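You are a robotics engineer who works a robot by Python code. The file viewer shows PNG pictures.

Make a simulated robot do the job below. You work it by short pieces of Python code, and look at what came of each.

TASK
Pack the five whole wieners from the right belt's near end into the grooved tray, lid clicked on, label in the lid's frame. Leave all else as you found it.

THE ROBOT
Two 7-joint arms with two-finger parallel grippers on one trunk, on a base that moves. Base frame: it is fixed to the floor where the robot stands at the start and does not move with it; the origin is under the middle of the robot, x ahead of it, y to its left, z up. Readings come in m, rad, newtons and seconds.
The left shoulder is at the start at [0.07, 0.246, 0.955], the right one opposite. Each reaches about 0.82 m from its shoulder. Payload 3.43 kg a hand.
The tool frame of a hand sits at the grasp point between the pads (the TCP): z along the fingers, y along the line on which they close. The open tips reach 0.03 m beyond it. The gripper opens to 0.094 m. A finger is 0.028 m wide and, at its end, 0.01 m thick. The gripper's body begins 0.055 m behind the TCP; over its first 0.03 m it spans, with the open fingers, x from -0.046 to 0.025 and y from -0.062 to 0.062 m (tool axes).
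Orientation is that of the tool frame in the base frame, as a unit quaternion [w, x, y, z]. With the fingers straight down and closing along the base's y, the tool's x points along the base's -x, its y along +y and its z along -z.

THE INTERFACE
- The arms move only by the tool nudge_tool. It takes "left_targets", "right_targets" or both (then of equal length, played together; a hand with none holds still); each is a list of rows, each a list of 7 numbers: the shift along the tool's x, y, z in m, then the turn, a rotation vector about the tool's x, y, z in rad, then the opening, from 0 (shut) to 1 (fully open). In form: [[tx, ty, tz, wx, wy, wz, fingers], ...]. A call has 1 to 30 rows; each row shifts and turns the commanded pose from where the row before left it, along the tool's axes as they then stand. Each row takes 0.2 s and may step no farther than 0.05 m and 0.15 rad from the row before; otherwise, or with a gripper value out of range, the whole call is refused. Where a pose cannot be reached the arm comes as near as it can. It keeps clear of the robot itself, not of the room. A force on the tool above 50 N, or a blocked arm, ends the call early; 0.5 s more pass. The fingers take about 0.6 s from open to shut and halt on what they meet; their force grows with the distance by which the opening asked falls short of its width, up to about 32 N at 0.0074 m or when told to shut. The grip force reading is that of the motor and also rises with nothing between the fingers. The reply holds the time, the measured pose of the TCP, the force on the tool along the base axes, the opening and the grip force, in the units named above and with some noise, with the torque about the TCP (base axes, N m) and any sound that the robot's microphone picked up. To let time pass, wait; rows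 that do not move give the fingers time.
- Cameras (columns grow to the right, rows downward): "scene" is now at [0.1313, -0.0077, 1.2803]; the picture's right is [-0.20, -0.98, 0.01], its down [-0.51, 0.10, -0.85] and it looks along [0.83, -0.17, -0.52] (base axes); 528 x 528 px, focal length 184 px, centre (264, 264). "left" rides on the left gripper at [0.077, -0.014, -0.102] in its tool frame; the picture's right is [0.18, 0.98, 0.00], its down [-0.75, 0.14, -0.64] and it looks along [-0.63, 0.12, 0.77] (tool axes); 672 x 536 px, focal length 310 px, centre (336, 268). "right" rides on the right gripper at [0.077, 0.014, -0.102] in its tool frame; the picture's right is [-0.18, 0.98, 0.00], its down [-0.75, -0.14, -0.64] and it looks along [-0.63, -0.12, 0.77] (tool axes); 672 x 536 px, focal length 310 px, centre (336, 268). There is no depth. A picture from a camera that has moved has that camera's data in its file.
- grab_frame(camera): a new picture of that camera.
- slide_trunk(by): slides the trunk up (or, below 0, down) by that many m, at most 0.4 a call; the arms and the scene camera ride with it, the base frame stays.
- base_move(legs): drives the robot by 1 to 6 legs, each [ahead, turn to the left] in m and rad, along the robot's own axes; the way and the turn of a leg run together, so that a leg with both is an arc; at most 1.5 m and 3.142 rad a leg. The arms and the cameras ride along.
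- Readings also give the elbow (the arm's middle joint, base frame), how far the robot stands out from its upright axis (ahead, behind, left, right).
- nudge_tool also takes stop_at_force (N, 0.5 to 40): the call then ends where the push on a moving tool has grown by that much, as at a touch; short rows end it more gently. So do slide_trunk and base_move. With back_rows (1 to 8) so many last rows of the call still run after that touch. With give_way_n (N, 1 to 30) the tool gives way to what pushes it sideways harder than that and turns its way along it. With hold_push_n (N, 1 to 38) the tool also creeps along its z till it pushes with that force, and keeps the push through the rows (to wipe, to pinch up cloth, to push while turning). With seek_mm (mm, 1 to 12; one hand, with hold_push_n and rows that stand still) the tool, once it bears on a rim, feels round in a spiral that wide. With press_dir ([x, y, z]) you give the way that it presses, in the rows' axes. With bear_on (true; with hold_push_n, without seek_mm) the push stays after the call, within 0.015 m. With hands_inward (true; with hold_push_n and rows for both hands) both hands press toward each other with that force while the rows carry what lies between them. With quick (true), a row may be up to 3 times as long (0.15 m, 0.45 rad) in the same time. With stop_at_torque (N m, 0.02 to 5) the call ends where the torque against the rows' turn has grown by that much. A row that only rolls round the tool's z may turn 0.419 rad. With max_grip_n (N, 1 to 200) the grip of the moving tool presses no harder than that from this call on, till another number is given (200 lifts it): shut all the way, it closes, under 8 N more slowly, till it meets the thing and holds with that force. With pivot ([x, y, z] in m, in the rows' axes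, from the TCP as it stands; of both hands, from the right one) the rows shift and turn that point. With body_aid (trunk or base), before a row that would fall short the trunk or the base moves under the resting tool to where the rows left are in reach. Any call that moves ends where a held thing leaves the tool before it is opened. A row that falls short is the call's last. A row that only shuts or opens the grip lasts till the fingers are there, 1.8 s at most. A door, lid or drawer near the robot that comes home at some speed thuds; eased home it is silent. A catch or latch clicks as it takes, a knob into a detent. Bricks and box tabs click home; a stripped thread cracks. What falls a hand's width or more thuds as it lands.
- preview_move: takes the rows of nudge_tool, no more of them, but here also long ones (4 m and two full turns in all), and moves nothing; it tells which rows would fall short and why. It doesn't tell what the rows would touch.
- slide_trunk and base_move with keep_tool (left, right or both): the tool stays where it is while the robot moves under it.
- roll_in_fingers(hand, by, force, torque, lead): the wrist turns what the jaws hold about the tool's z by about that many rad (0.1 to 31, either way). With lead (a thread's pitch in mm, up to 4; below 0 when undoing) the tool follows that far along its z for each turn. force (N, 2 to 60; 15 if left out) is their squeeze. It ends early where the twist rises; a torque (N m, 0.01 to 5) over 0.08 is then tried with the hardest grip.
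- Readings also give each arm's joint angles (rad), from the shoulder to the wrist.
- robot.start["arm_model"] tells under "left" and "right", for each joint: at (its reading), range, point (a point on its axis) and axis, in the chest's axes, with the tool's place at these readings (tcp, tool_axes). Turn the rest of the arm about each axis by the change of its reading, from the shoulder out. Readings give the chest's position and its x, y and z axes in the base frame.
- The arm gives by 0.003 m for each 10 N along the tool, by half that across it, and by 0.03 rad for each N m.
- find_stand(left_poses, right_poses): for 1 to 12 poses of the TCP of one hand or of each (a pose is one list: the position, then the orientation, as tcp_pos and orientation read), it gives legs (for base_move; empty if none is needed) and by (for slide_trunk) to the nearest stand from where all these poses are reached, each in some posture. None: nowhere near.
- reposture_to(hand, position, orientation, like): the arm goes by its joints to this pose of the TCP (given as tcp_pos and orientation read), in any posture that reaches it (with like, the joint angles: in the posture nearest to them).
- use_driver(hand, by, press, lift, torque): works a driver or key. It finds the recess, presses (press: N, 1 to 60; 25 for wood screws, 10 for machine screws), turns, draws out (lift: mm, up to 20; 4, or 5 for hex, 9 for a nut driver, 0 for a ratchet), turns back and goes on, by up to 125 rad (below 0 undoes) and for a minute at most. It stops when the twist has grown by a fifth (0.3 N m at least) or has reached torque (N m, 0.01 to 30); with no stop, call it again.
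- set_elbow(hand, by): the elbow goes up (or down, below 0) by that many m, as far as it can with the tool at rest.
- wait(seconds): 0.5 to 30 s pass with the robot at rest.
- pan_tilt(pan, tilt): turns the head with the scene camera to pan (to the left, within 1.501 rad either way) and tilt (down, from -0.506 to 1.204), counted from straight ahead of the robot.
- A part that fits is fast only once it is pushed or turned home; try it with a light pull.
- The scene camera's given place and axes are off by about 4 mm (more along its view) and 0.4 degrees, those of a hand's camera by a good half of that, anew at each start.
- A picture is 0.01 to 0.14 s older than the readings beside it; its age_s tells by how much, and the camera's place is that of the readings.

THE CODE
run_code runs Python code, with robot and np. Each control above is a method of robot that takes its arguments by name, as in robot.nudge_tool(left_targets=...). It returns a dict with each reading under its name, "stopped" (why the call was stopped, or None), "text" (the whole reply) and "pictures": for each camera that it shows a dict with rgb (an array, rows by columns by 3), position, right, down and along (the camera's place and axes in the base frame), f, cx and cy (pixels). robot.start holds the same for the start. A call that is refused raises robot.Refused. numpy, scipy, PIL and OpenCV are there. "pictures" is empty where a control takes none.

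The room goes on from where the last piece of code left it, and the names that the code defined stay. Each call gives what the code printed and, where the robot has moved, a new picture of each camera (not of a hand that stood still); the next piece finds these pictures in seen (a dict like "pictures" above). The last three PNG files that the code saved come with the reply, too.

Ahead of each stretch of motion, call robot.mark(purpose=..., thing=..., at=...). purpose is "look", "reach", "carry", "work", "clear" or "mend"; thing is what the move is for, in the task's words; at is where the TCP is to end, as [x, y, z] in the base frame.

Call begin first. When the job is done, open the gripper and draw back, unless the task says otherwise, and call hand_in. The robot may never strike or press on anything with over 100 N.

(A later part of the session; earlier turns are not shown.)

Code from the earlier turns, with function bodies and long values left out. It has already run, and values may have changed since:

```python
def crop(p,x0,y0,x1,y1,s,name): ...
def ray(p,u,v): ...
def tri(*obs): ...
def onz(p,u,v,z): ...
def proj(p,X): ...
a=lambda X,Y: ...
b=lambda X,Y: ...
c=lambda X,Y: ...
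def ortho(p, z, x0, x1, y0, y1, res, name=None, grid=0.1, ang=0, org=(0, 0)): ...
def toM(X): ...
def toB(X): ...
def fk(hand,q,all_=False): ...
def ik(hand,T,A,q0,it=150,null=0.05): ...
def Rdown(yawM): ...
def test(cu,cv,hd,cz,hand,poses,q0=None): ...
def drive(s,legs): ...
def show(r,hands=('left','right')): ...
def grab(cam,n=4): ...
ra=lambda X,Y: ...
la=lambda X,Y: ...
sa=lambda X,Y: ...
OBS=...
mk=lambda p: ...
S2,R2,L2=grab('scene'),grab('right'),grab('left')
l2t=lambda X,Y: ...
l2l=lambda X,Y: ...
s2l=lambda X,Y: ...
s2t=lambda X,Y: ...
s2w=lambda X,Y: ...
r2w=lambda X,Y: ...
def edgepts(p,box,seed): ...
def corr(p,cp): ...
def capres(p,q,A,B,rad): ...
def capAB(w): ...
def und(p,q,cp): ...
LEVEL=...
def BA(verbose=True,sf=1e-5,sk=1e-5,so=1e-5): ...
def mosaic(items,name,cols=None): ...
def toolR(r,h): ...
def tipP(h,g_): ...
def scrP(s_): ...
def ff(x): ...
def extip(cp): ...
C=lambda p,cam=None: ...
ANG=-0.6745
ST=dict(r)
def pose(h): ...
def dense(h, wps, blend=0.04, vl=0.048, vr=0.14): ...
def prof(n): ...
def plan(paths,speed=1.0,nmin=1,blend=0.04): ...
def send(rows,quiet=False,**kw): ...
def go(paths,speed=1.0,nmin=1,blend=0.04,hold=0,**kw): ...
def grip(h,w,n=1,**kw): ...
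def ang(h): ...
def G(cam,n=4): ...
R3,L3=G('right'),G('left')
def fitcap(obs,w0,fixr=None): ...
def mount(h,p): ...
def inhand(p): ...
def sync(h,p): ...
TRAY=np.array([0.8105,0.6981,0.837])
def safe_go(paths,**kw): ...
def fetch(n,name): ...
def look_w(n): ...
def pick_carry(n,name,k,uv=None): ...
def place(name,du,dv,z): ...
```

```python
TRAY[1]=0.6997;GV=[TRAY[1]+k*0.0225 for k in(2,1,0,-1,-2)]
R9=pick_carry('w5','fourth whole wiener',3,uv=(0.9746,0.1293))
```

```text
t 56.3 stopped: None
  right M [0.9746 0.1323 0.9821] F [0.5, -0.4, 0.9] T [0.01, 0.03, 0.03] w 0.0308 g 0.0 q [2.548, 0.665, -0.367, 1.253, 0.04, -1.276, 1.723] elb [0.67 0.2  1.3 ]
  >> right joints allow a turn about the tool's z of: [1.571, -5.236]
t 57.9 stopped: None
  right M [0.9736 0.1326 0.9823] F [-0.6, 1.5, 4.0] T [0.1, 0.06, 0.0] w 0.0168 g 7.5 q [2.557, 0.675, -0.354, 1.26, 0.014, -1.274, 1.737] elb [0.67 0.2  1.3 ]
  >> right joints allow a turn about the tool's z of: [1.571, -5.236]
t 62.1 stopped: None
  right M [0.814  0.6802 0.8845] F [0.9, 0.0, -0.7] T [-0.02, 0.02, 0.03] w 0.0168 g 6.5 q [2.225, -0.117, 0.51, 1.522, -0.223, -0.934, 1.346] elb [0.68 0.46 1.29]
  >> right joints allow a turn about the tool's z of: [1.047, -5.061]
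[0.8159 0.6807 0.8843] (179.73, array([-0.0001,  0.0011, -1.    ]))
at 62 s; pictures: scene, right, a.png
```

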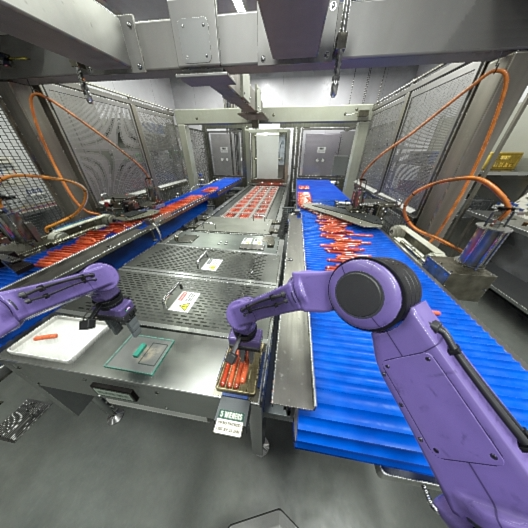

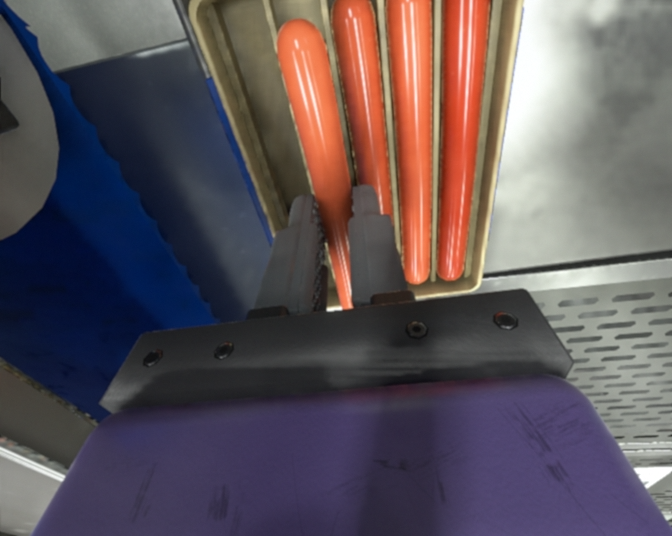

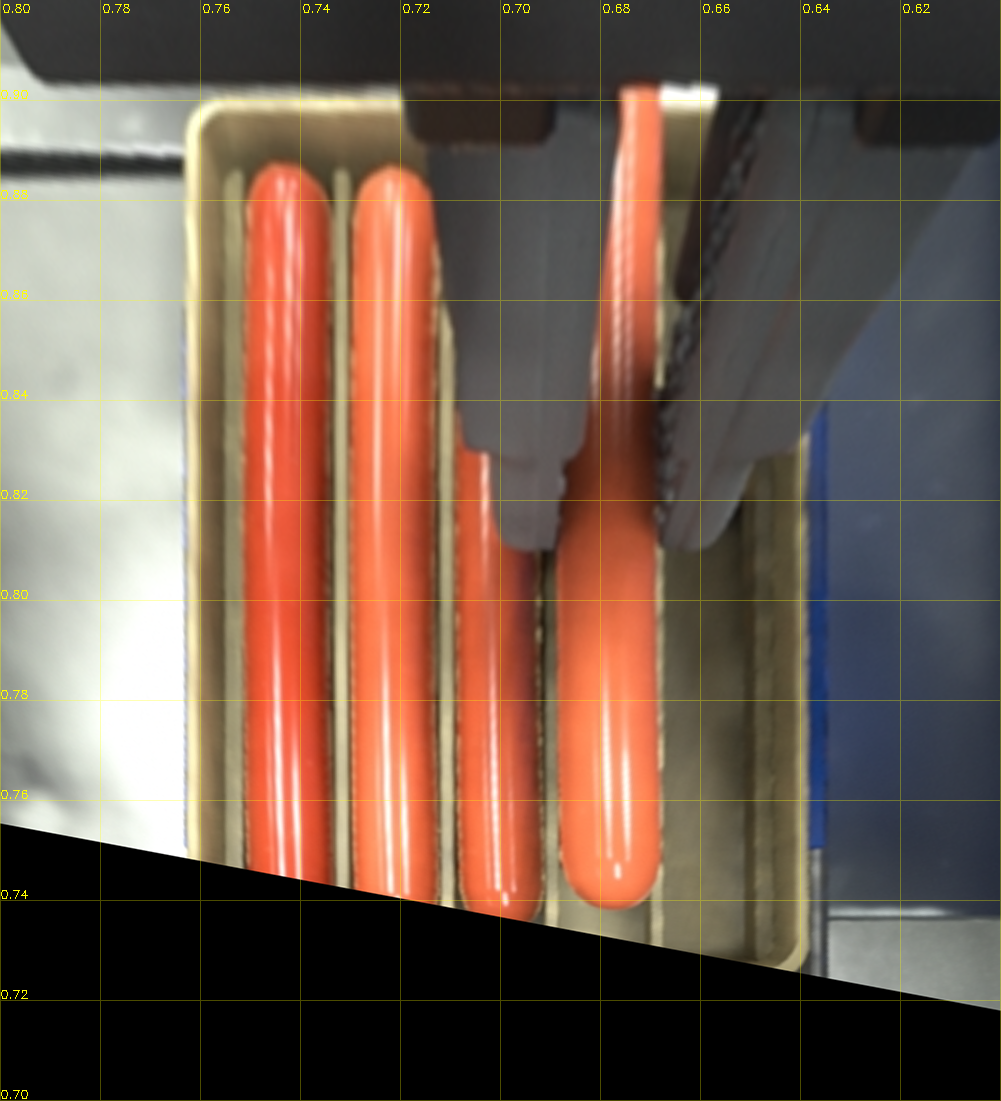

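```python
place('fourth whole wiener',-0.005,-0.0019,0.868)
r=fetch('w6','fifth whole wiener');look_w('w6')
```

```text
t 63.2 stopped: None
  right M [0.8093 0.6769 0.8679] F [-0.6, 0.6, 0.7] T [0.02, 0.0, -0.02] w 0.0168 g 7.4 q [2.206, -0.129, 0.496, 1.539, -0.244, -0.883, 1.335] elb [0.69 0.46 1.28]
  >> right joints allow a turn about the tool's z of: [1.047, -5.061]
t 63.7 stopped: None
  right M [0.8094 0.6771 0.8677] F [-1.2, 0.0, -0.1] T [-0.01, -0.01, 0.03] w 0.0281 g 0.0 q [2.204, -0.129, 0.496, 1.538, -0.244, -0.883, 1.335] elb [0.69 0.46 1.28]
  >> right joints allow a turn about the tool's z of: [1.047, -5.061]
t 68.2 stopped: None
  right M [1.0209 0.0999 1.0101] F [-0.7, -0.7, -0.6] T [-0.04, -0.04, -0.01] w 0.0311 g 0.1 q [2.293, 0.728, -0.211, 0.796, 0.176, -1.578, 1.747] elb [0.71 0.2  1.25]
  >> right joints allow a turn about the tool's z of: [1.396, -5.061]
tcp [1.0212 0.098  1.0089] (89.9, array([-0.0025, -0.0044, -1.    ])) ends 0.17891377851690674 0.015513778516906718 mid 0.09991377851690673 prior [1.0238 0.1003]
[[0.167  0.145  0.123  0.101  0.079  0.057  0.035 ]
 [1.023  1.0236 1.024  1.0243 1.0238 1.0236 1.0235]
 [0.019  0.019  0.019  0.0188 0.0182 0.0186 0.0192]]
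at 68 s; pictures: scene, right, a.png, b.png
```

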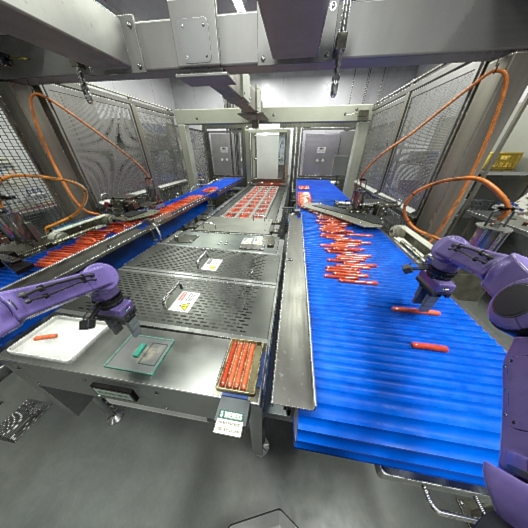

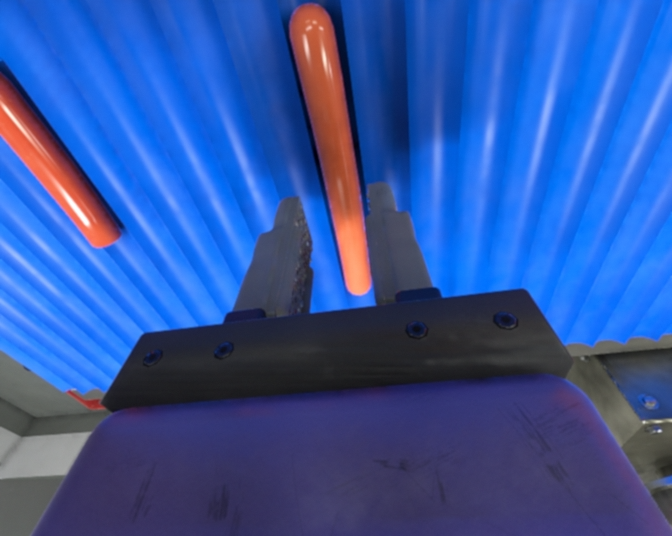

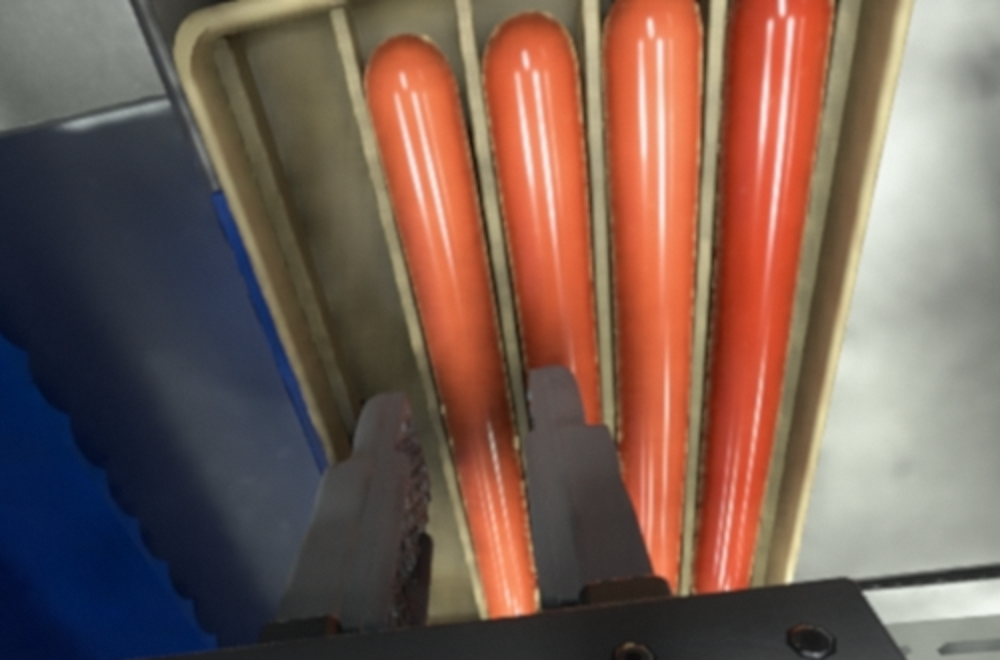

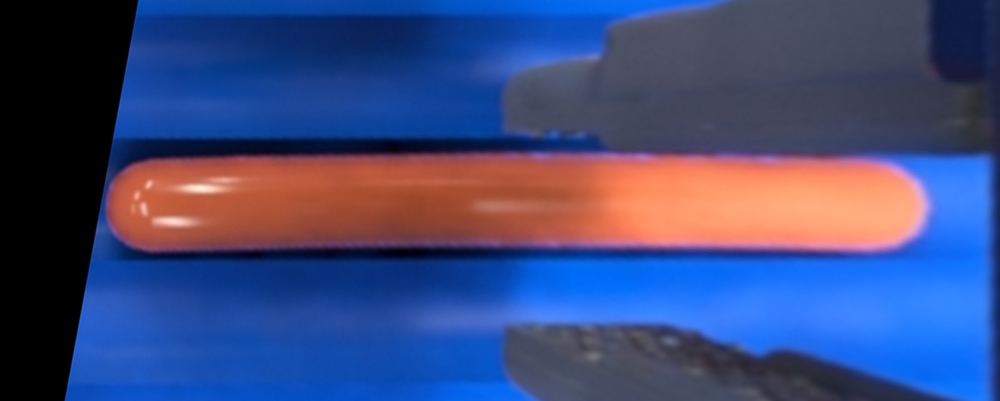

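```python
R10=pick_carry('w6','fifth whole wiener',4,uv=(1.0236,0.0993))
```

```text
t 69.3 stopped: None
  right M [1.0247 0.1018 0.9828] F [0.2, 0.3, 0.1] T [-0.02, -0.03, -0.03] w 0.0311 g 0.1 q [2.232, 0.735, -0.195, 0.792, 0.176, -1.52, 1.719] elb [0.71 0.21 1.24]
  >> right joints allow a turn about the tool's z of: [1.396, -5.061]
t 70.9 stopped: None
  right M [1.0246 0.102  0.983 ] F [1.7, -2.1, 2.5] T [-0.07, -0.03, 0.03] w 0.017 g 8.4 q [2.236, 0.737, -0.195, 0.798, 0.175, -1.517, 1.717] elb [0.71 0.21 1.24]
  >> right joints allow a turn about the tool's z of: [1.396, -5.061]
t 75.2 stopped: None
  right M [0.8105 0.654  0.8846] F [1.2, -0.1, -0.8] T [0.01, 0.02, -0.03] w 0.0171 g 8.1 q [2.278, -0.072, 0.482, 1.632, -0.243, -0.867, 1.306] elb [0.68 0.44 1.3 ]
  >> right joints allow a turn about the tool's z of: [1.222, -5.061]
[0.8111 0.6533 0.8834] (179.86, array([-0.0017,  0.0048, -1.    ]))
at 75 s; pictures: scene, right, a.png
```

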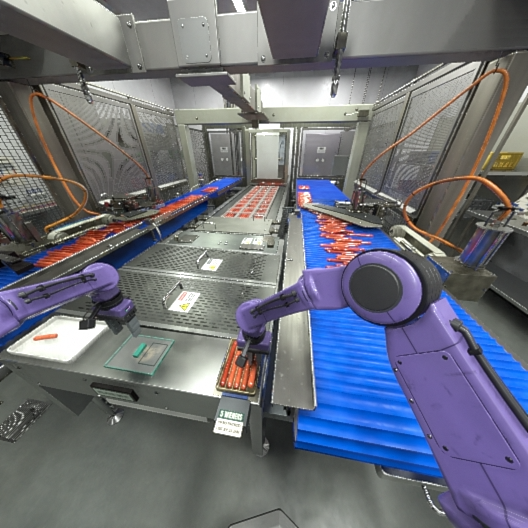

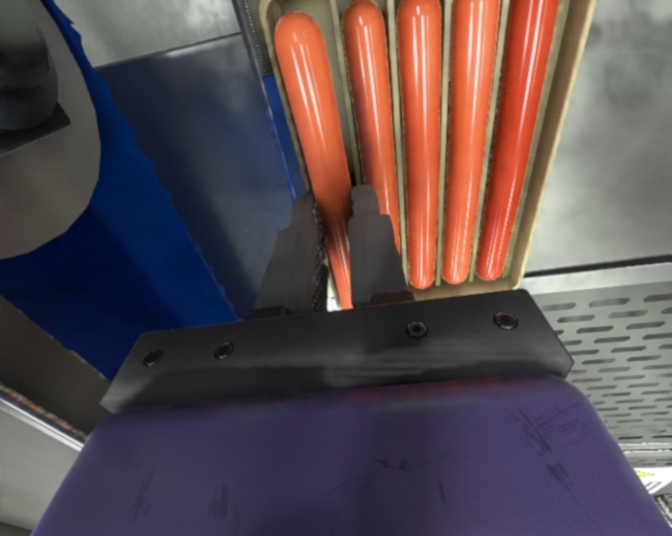

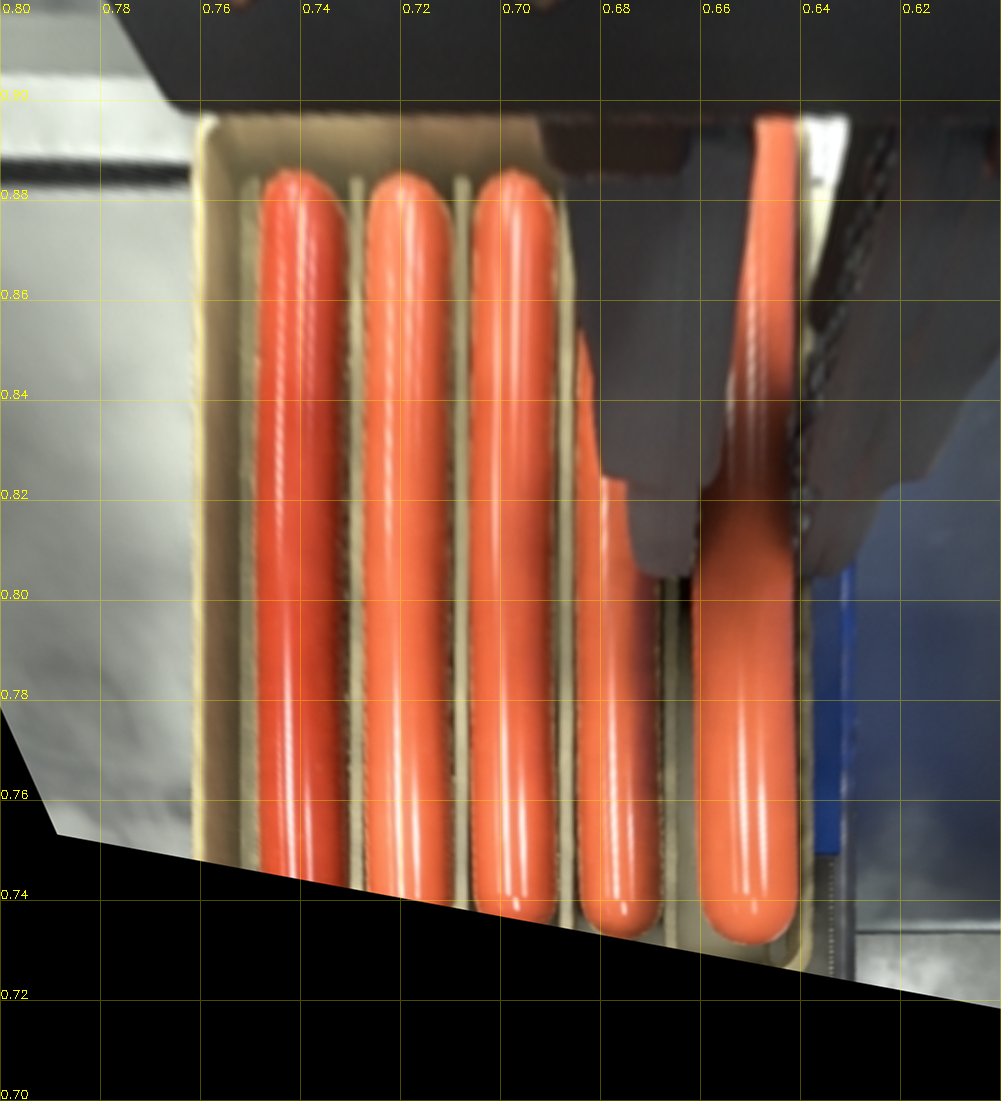

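```python
place('fifth whole wiener',0.0008,0.0018,0.8698)
l3=lambda X,Y:(L3,180+X/3.5,Y/3.5)
OBS['lid_nl'].append(l3(1078,214));OBS['lid_fr'].append(l3(85,687))
OBS['fr_nr'].append(l3(95,157));OBS['fr_nl'].append(l3(437,236))
OBS['fr_fl']=[l3(390,641),l2l(246,574),s2l(645,252)];OBS['fr_fr']=[l3(117,594),s2l(803,271)]
OBS['h_c'].append(l3(516,505))
LEVEL.append(['fr_nr','fr_nl','fr_fl','fr_fr'])
CP2,PT,_=BA(True,so=0.003)
print(toM(C(L3)['position']))
```

```text
t 76.3 stopped: None
  right M [0.8121 0.6543 0.8705] F [0.0, 0.0, -0.1] T [0.01, 0.0, 0.01] w 0.0171 g 8.2 q [2.241, -0.093, 0.469, 1.602, -0.248, -0.855, 1.304] elb [0.68 0.45 1.29]
  >> right joints allow a turn about the tool's z of: [1.222, -5.061]
t 76.8 stopped: None
  right M [0.8115 0.6565 0.8703] F [-0.2, -0.3, 0.1] T [-0.02, 0.02, -0.02] w 0.0277 g 0.0 q [2.243, -0.094, 0.469, 1.606, -0.248, -0.853, 1.304] elb [0.68 0.45 1.29]
  >> right joints allow a turn about the tool's z of: [1.222, -5.061]
COST 144.6613924175906 odo [-0.8233  1.9007 -2.0179 -0.5843 -0.9384 -0.2138]
scene [ 0.15 -0.43 -0.19] [-2.7 -0.5 13.4 -0.   0. ] +- [0.14 0.1  0.08] [1.4 1.7 1.1 0.  0. ]
left [ 0.01  0.2  -0.  ] [ 1.   1.3  7.6  0.  -0. ] +- [0.12 0.09 0.08] [0.3 0.4 0.5 0.  0. ]
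right [-0.09 -0.15 -0.5 ] [-0.3  1.3 -3.1  0.   0. ] +- [0.1  0.1  0.09] [0.4 0.4 0.5 0.  0. ]
lab_nr [0.6219 0.6558 0.8394] [0.6 0.6 1. ] [0.4, 0.3, 0.5, 0.6, 0.2]
lab_nl [0.6217 0.7267 0.8398] [0.7 0.6 1. ] [0.1, 0.2, 0.3, 0.4, 0.6]
lab_fr [0.6724 0.6564 0.8397] [0.6 0.6 1. ] [0.5, 0.1, 1.1, 0.2, 0.3]
lab_fl [0.672  0.7268 0.8397] [0.6 0.6 1. ] [0.3, 0.3, 0.5, 0.4, 0.3, 0.7]
blk_nr [0.6464 0.6478 0.8372] [0.6 0.6 1.1] [0.4, 0.4]
blk_nl [0.6465 0.7345 0.8374] [0.6 0.6 1.1] [0.2, 0.1, 0.1]
blk_fr [0.7038 0.6478 0.8373] [0.6 0.6 1.1] [0.8, 0.1, 0.5]
blk_fl [0.704  0.7345 0.8374] [0.7 0.6 1.1] [0.3, 0.5, 0.4]
tray_nr [0.725  0.6401 0.837 ] [0.6 0.6 1.2] [0.4, 0.4, 0.5, 0.5, 0.7]
tray_nl [0.725  0.7558 0.8368] [0.7 0.6 1.2] [0.7, 0.4, 0.5, 0.3]
tray_fr [0.8947 0.6408 0.8367] [0.9 0.7 1.2] [0.6, 1.0, 0.8, 0.5]
tray_fl [0.8953 0.7593 0.8368] [1.1 0.7 1.2] [0.2, 0.2, 0.4, 0.6]
rail_nl [0.662  0.5835 0.9577] [0.6 0.7 1. ] [0.2, 0.4, 0.7, 0.1]
table_nr [0.7096 0.6243 0.8077] [0.7 0.7 1.3] [0.2, 0.0, 0.4]
lid_nr [0.7365 0.9856 0.8207] [0.9 0.8 1.1] [0.4, 0.3, 0.7]
lid_nl [0.7375 1.171  0.8208] [0.8 0.9 1.1] [0.3, 0.3, 0.1]
lid_fl [0.8691 1.1711 0.8208] [1.4 1.  1.2] [0.1, 0.1, 0.3, 0.2]
lid_fr [0.8684 0.9866 0.8209] [0.7 0.8 1.1] [0.3, 0.6, 0.2, 0.2]
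fr_nr [0.7624 0.9968 0.8234] [0.7 0.6 1. ] [0.4, 0.3, 0.1]
fr_nl [0.7626 1.0569 0.8233] [0.7 0.6 1. ] [0.3, 0.1, 0.1]
h_c [0.8022 1.0787 0.8378] [0.8 0.6 1.2] [0.4, 0.2, 0.1, 0.2]
fr_fl [0.8427 1.0561 0.823 ] [0.8 0.7 1. ] [0.4, 0.8, 0.1]
fr_fr [0.8427 0.996  0.8232] [0.7 0.7 1. ] [0.0, 0.3]
w1 [0.7753 0.1906 0.9545 0.0018 0.0699 0.009 ] [0.13, 0.58]
w2 [0.8245 0.1607 0.9544 0.0158 0.0701 0.009 ] [0.18, 0.56, 0.3, 0.56]
w4 [ 0.9249  0.1755  0.9544 -0.0007  0.0707  0.0086] [0.12, 0.27, 0.48, 0.4]
w5 [ 0.9747  0.1306  0.9547 -0.0009  0.0707  0.0086] [0.14, 0.27, 0.26]
w6 [ 1.0235  0.1008  0.9546 -0.0007  0.0701  0.0088] [0.15, 0.16]
[0.7316 1.0697 1.0571]
at 77 s; pictures: scene, right, a.png
```

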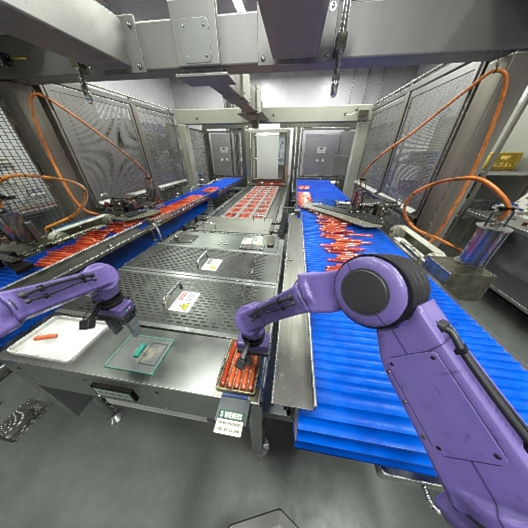

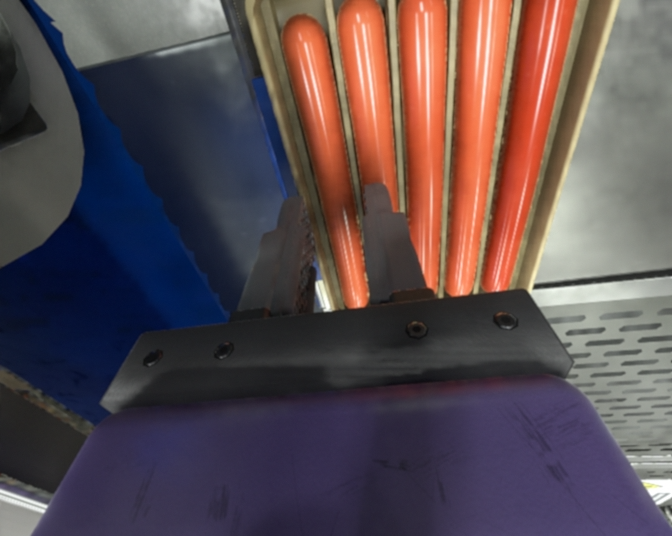

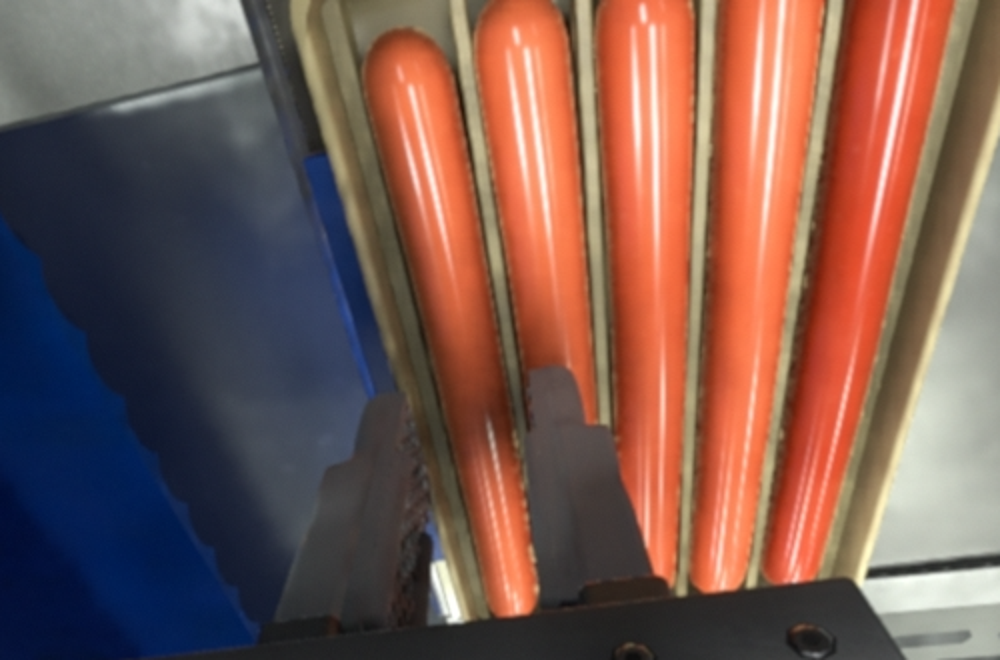

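```python
CP=CP2
p=toM(ST['right_tcp_pos'])
robot.mark(purpose='reach',thing='lid',at=toB([0.8028,1.0786,0.854]).tolist())
r=safe_go({'right':[([p[0],0.668,0.95],180,0.03),([p[0],0.65,1.05],178,0.03),([0.83,0.43,1.07],160,0.03)],
           'left':[([0.8028,1.0786,0.88],179.6,0.04)]},blend=0.04)
L4=G('left',3);print(sync('left',L4),ang('left'))
ortho(C(L4),0.8215,0.70,0.90,0.96,1.21,0.00025,'a.png',ang=ANG,grid=0.02)
```

```text
t 79.6 stopped: None
  right M [0.8306 0.4299 1.0706] F [-0.7, 0.6, 0.9] T [0.04, -0.03, -0.01] w 0.0309 g 0.0 q [2.962, 0.456, 0.171, 1.986, -0.176, -1.293, 1.414] elb [0.58 0.24 1.39]
  left M [0.8008 1.079  0.8795] F [0.6, 0.0, -0.1] T [0.03, -0.01, -0.04] w 0.0408 g 0.0 q [1.981, 0.386, 0.307, 1.012, -0.173, -1.213, 0.028] elb [0.51 0.97 1.22]
  >> left joints allow a turn about the tool's z of: [3.316, -3.316]
  >> right joints allow a turn about the tool's z of: [1.571, -5.236]
[0.8018 1.0782 0.8803] (179.69, array([ 0.0056, -0.0001, -1.    ]))
at 80 s; pictures: scene, right, left, a.png
```

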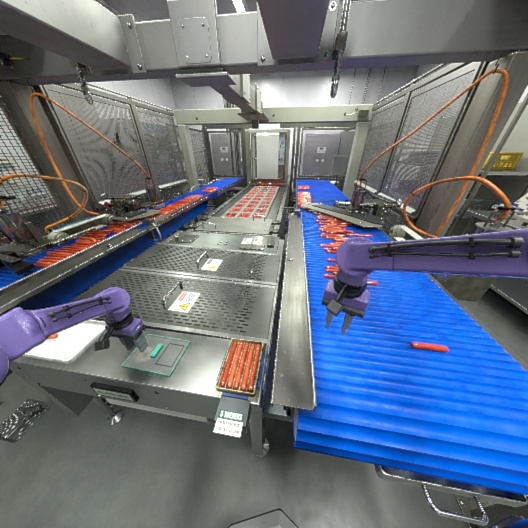

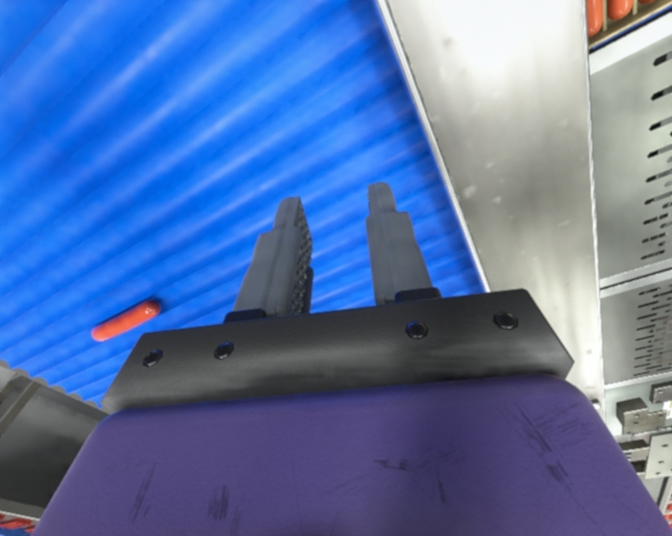

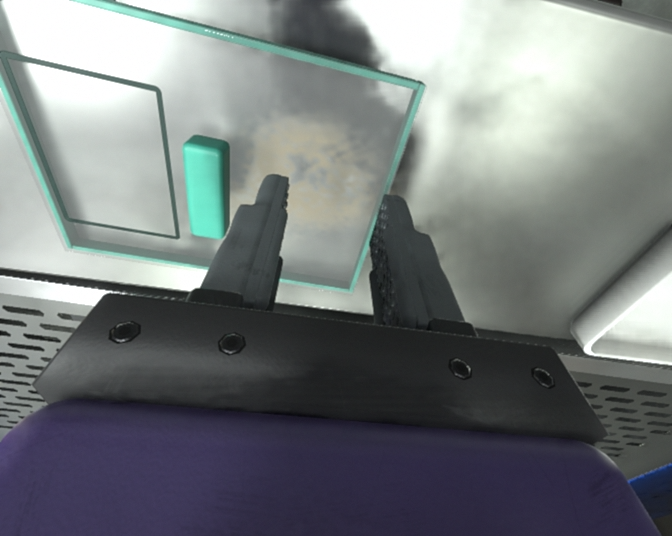

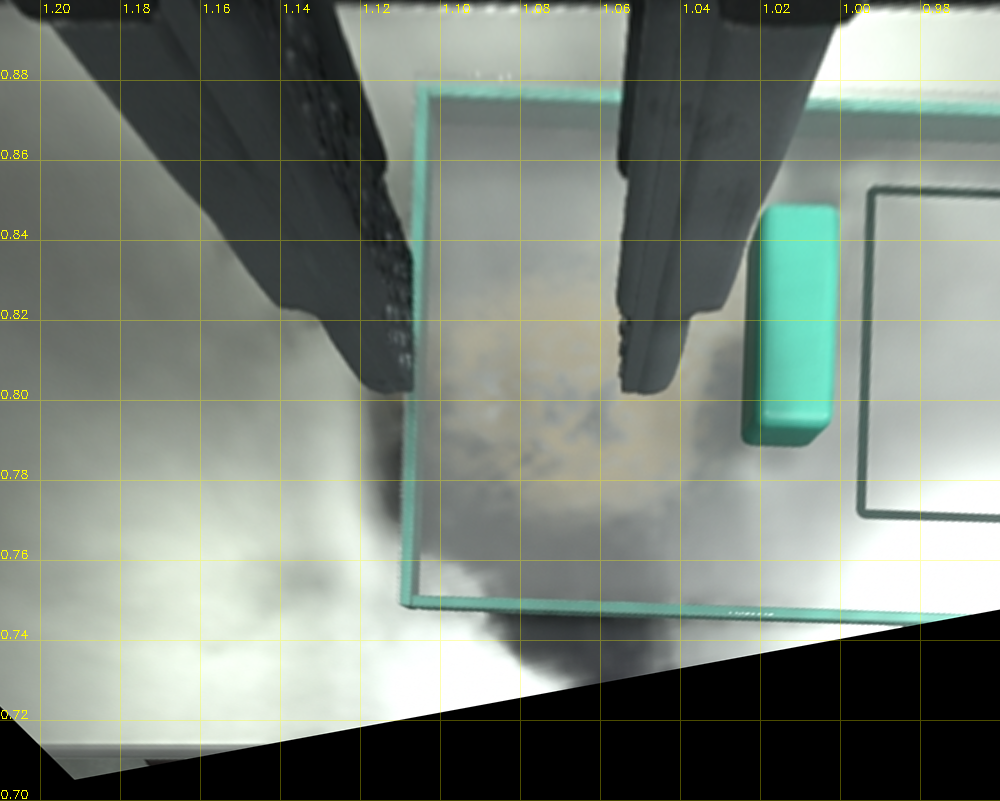

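```python
S3=G('scene')
mosaic([(S2,90,320,290,445,3),(S3,90,320,290,445,3)],'b.png')
robot.mark(purpose='reach',thing='lid',at=toB([0.8107,1.0158,0.854]).tolist())
r=go({'left':[([0.8107,1.0158,0.877],178.1,0.04)]},speed=0.7)
L5=G('left',3);print(sync('left',L5),ang('left'))
ortho(C(L5),0.8215,0.71,0.91,0.89,1.14,0.00025,'a.png',ang=ANG,grid=0.02)
```

```text
t 80.8 stopped: None
  left M [0.8111 1.0156 0.8752] F [-0.6, 0.9, 0.1] T [0.01, 0.01, 0.01] w 0.0408 g 0.0 q [2.028, 0.309, 0.33, 1.147, -0.216, -1.148, 0.126] elb [0.53 0.96 1.23]
  >> left joints allow a turn about the tool's z of: [3.491, -3.316]
[0.8125 1.0152 0.8772] (178.07, array([-0.0047, -0.0013, -1.    ]))
at 81 s; pictures: scene, left, b.png, a.png
```

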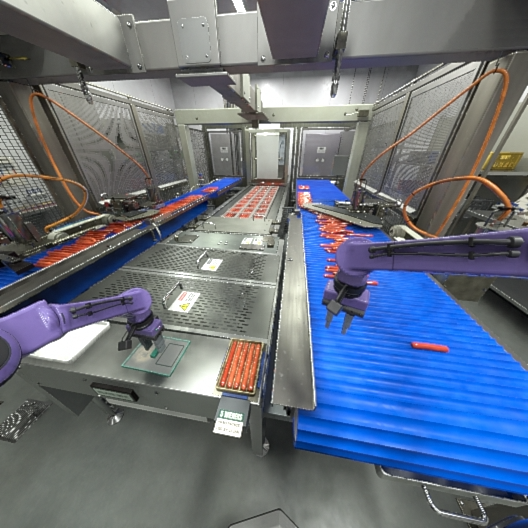

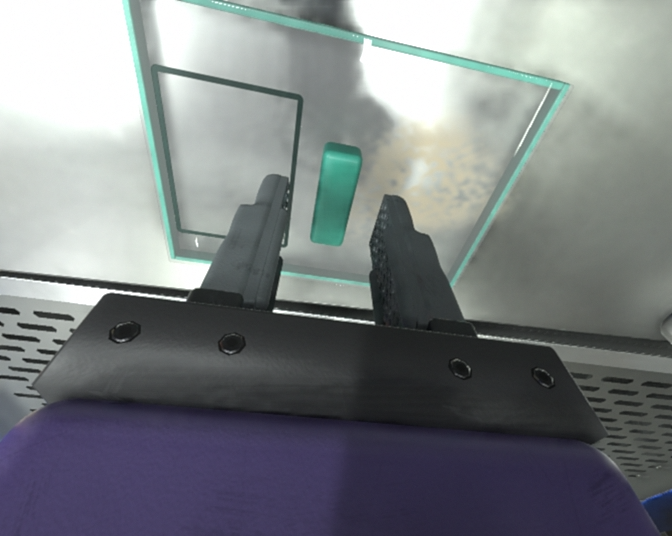

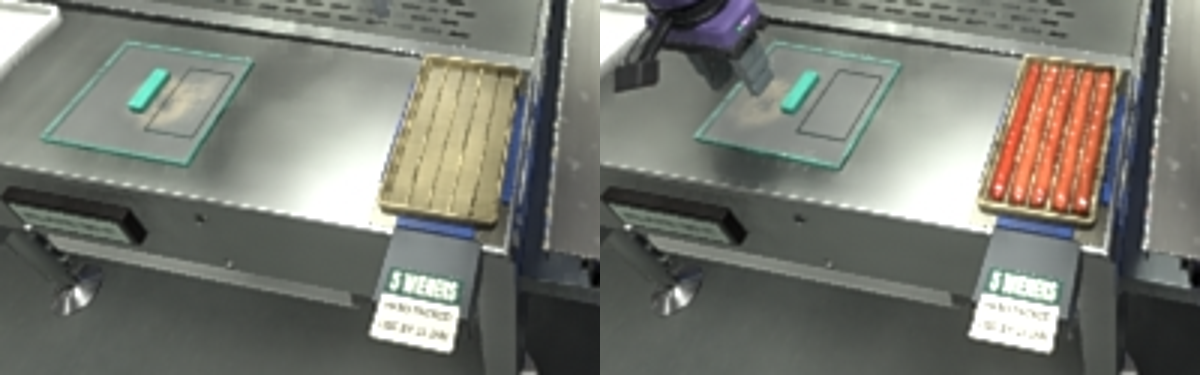

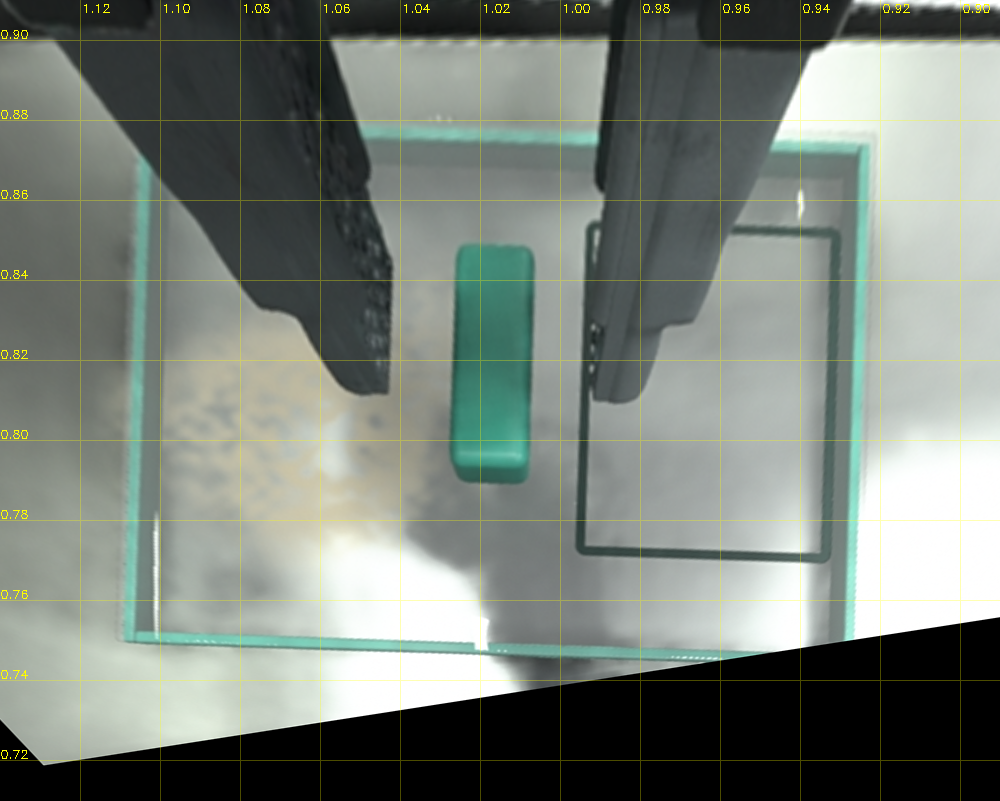

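```python
r=go({'left':[([0.8122,1.0157,0.8555],178.1,0.034)]},speed=0.3,stop_at_force=3)
r=grip('left',0)
L6=G('left',3);print(sync('left',L6),ang('left'))
ortho(C(L6),0.8215,0.71,0.91,0.89,1.14,0.00025,'a.png',ang=ANG,grid=0.02)
```

```text
t 82.3 stopped: None
  left M [0.8107 1.0166 0.8546] F [-0.8, -0.1, -0.1] T [-0.01, 0.01, 0.0] w 0.0348 g 0.0 q [1.981, 0.304, 0.326, 1.129, -0.225, -1.11, 0.108] elb [0.53 0.95 1.22]
  >> left joints allow a turn about the tool's z of: [3.491, -3.316]
t 82.8 stopped: None
  left M [0.8107 1.0166 0.8546] F [-0.7, -0.6, -0.8] T [0.03, 0.0, 0.03] w 0.0167 g 31.7 q [1.986, 0.305, 0.325, 1.138, -0.23, -1.096, 0.105] elb [0.53 0.96 1.22]
  >> left joints allow a turn about the tool's z of: [3.491, -3.316]
[0.8105 1.0157 0.8538] (178.11, array([ 0.0038, -0.001 , -1.    ]))
at 83 s; pictures: scene, left, a.png
```

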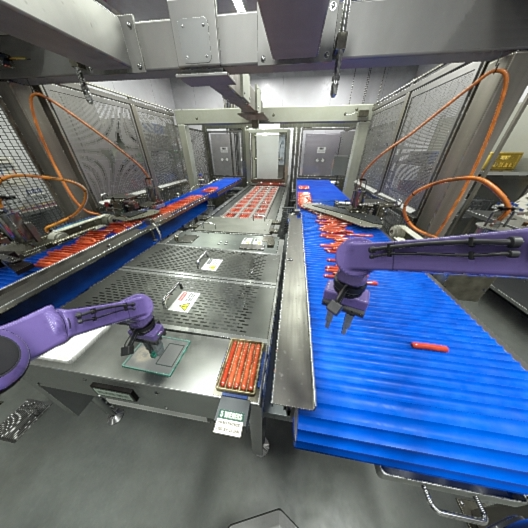

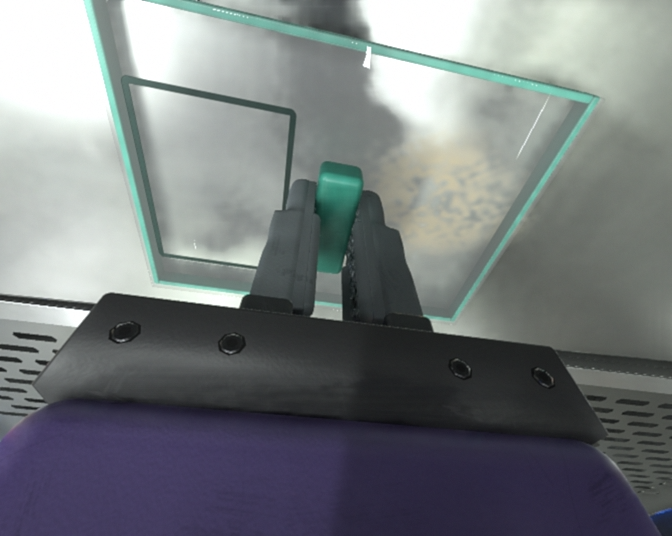

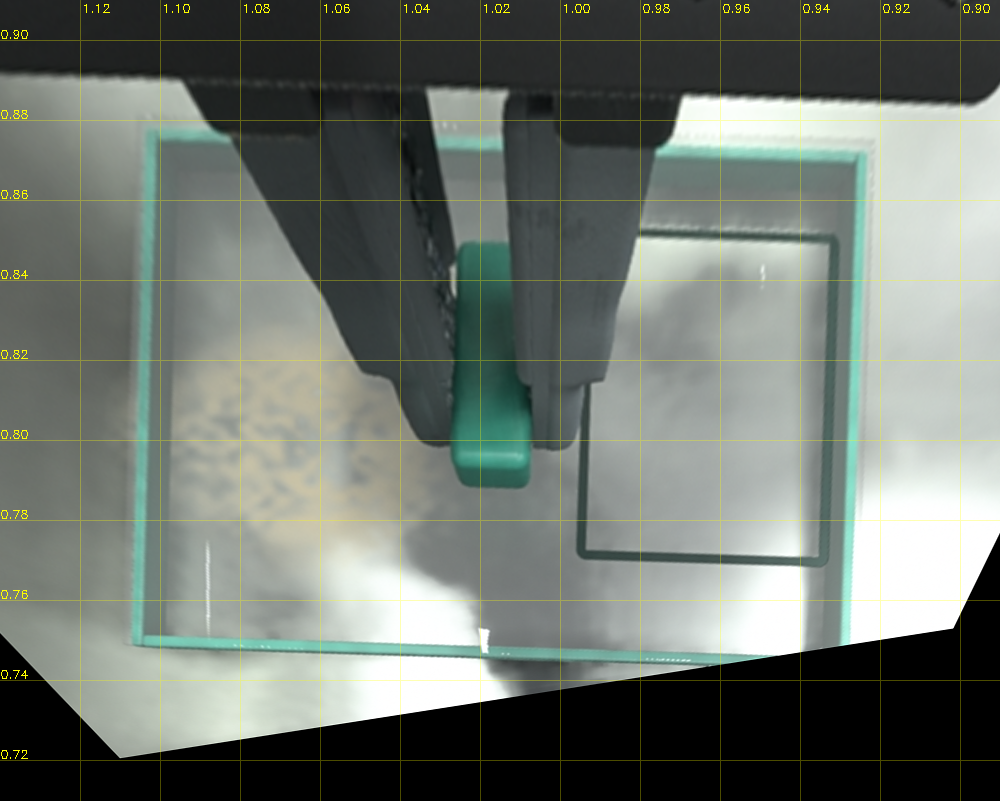

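```python
robot.mark(purpose='carry',thing='lid',at=toB([0.811,0.7003,0.8713]).tolist())
r=safe_go({'left':[([0.8105,1.0,0.92],175,0),([0.811,0.72,0.925],91,0),([0.811,0.7003,0.889],90,0)]},blend=0.03)
L7=G('left',4);print(sync('left',L7),ang('left'),toM(C(L7)['position']))
zt=ST['left_tcp_pos'][2]
ortho(C(L7),0.837,0.69,0.93,0.60,0.80,0.00022,'a.png',ang=ANG,grid=0.02)
ortho(C(L7),zt-0.0343,0.69,0.93,0.60,0.80,0.00022,'b.png',ang=ANG,grid=0.02)
```

```text
t 86.4 stopped: None
  left M [0.8105 0.7012 0.8872] F [-0.8, 0.5, -0.7] T [0.0, 0.03, -0.01] w 0.0167 g 32.0 q [2.04, -0.024, 0.778, 1.398, -0.524, -1.155, -0.611] elb [0.57 0.86 1.25]
  >> left joints allow a turn about the tool's z of: [2.793, -2.094]
[0.8103 0.7004 0.8881] (89.91, array([-0.0023,  0.0013, -1.    ])) [0.7984 0.7718 0.9849]
at 86 s; pictures: scene, left, a.png, b.png
```

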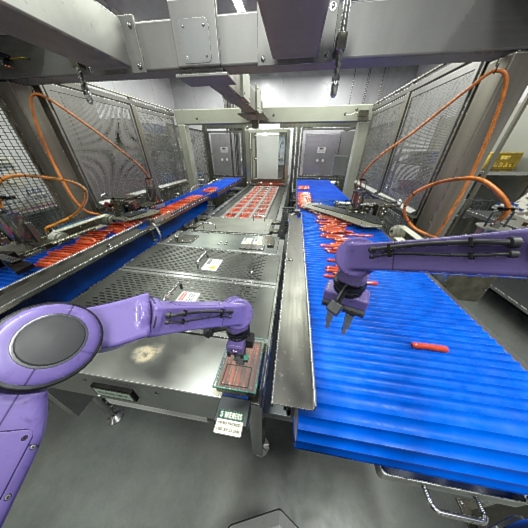

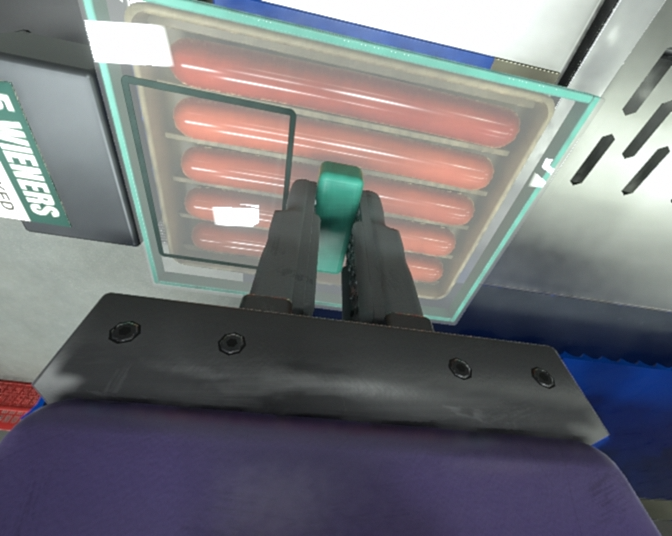

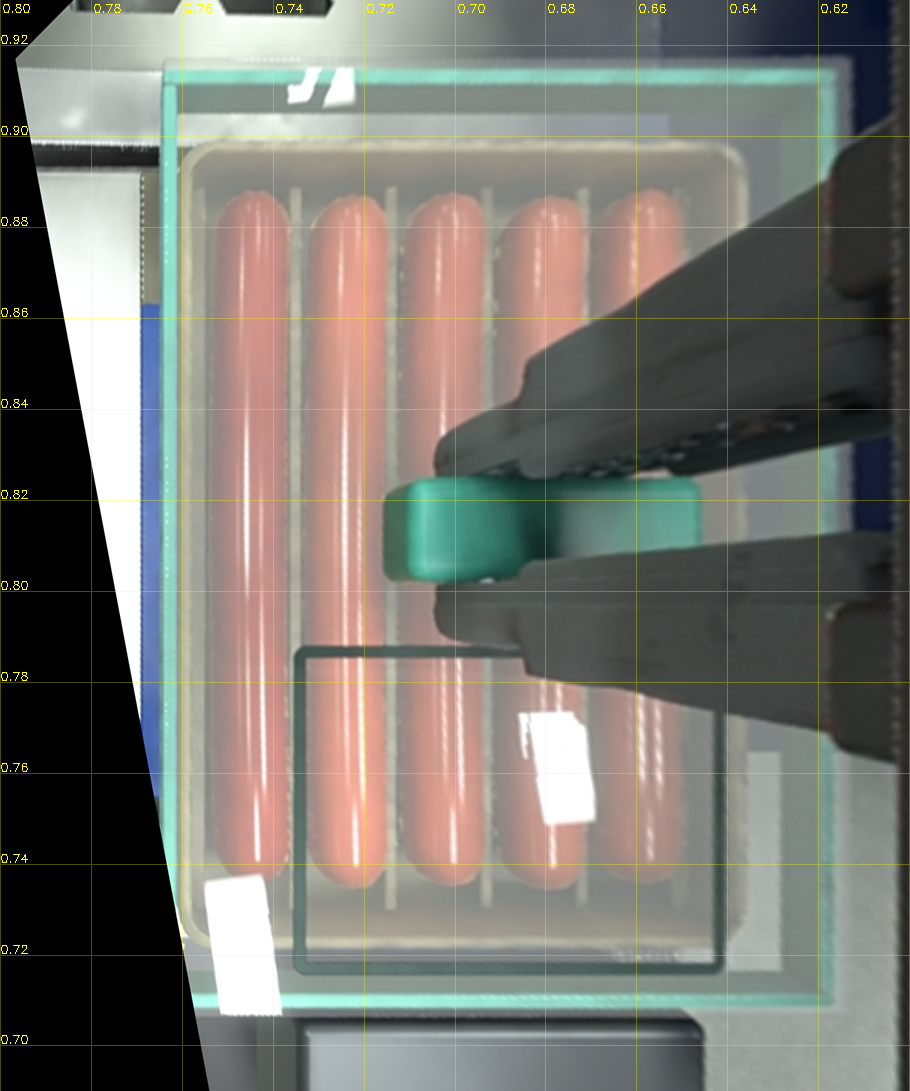

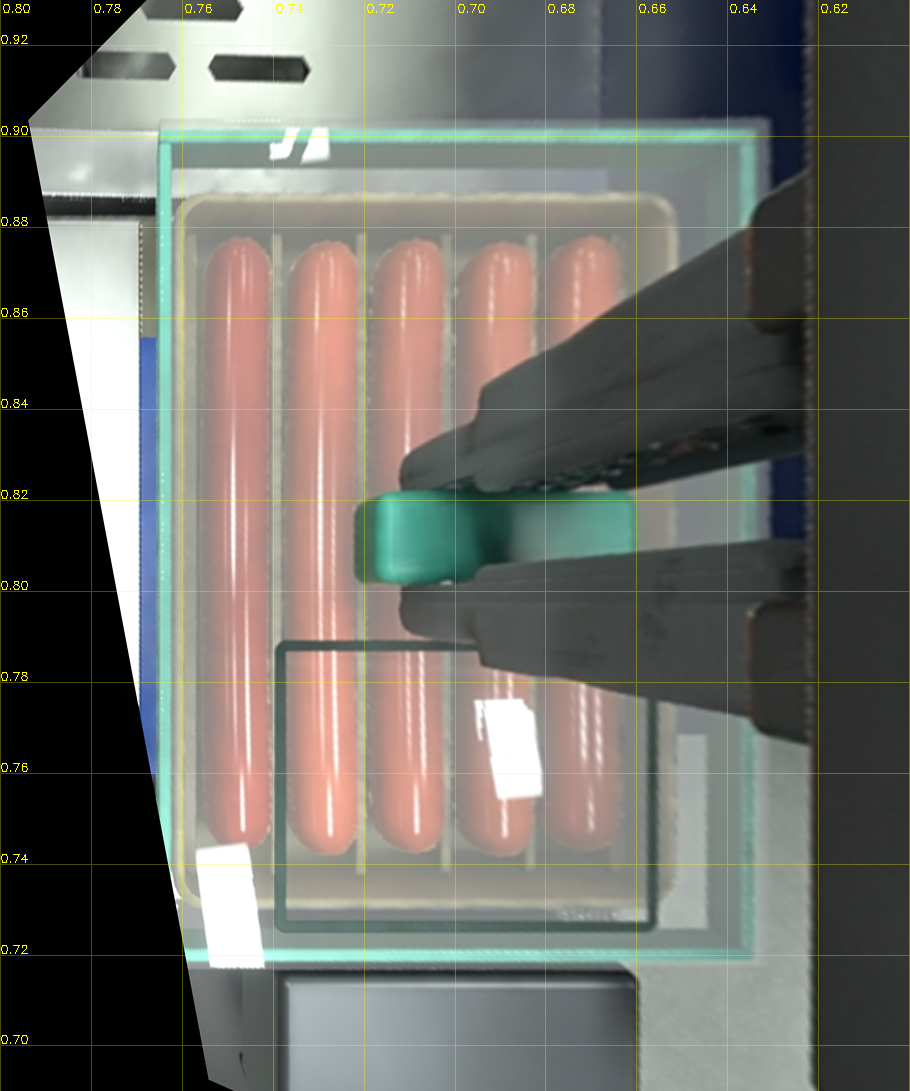

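```python
r=go({'left':[([0.8104,0.6987,0.882],90,0),([0.8104,0.6987,0.869],90,0)]},speed=0.12,blend=0.0,stop_at_force=4)
L8=G('left',4);print(sync('left',L8),ang('left'))
ortho(C(L8),0.837,0.69,0.93,0.60,0.80,0.00022,'a.png',ang=ANG,grid=0.02)
```

```text
t 88.1 stopped: stopped in row 6 (left hand): the force on the tool changed by as much as was asked; the commanded pose now lies on the row's line, as far along as the tool got
  left M [0.8101 0.699  0.8747] F [-0.4, 0.7, 1.6] T [-0.03, -0.06, -0.04] w 0.0167 g 31.9 q [2.016, -0.042, 0.764, 1.386, -0.538, -1.129, -0.614] elb [0.57 0.85 1.24]
  >> left joints allow a turn about the tool's z of: [2.793, -2.094]
  >> stopped in row 6 (left hand): the force on the tool changed by as much as was asked; the commanded pose now lies on the row's line, as far along as the tool got
[0.8107 0.6983 0.8753] (89.87, array([-0.0028,  0.0023, -1.    ]))
at 88 s; pictures: scene, left, a.png
```

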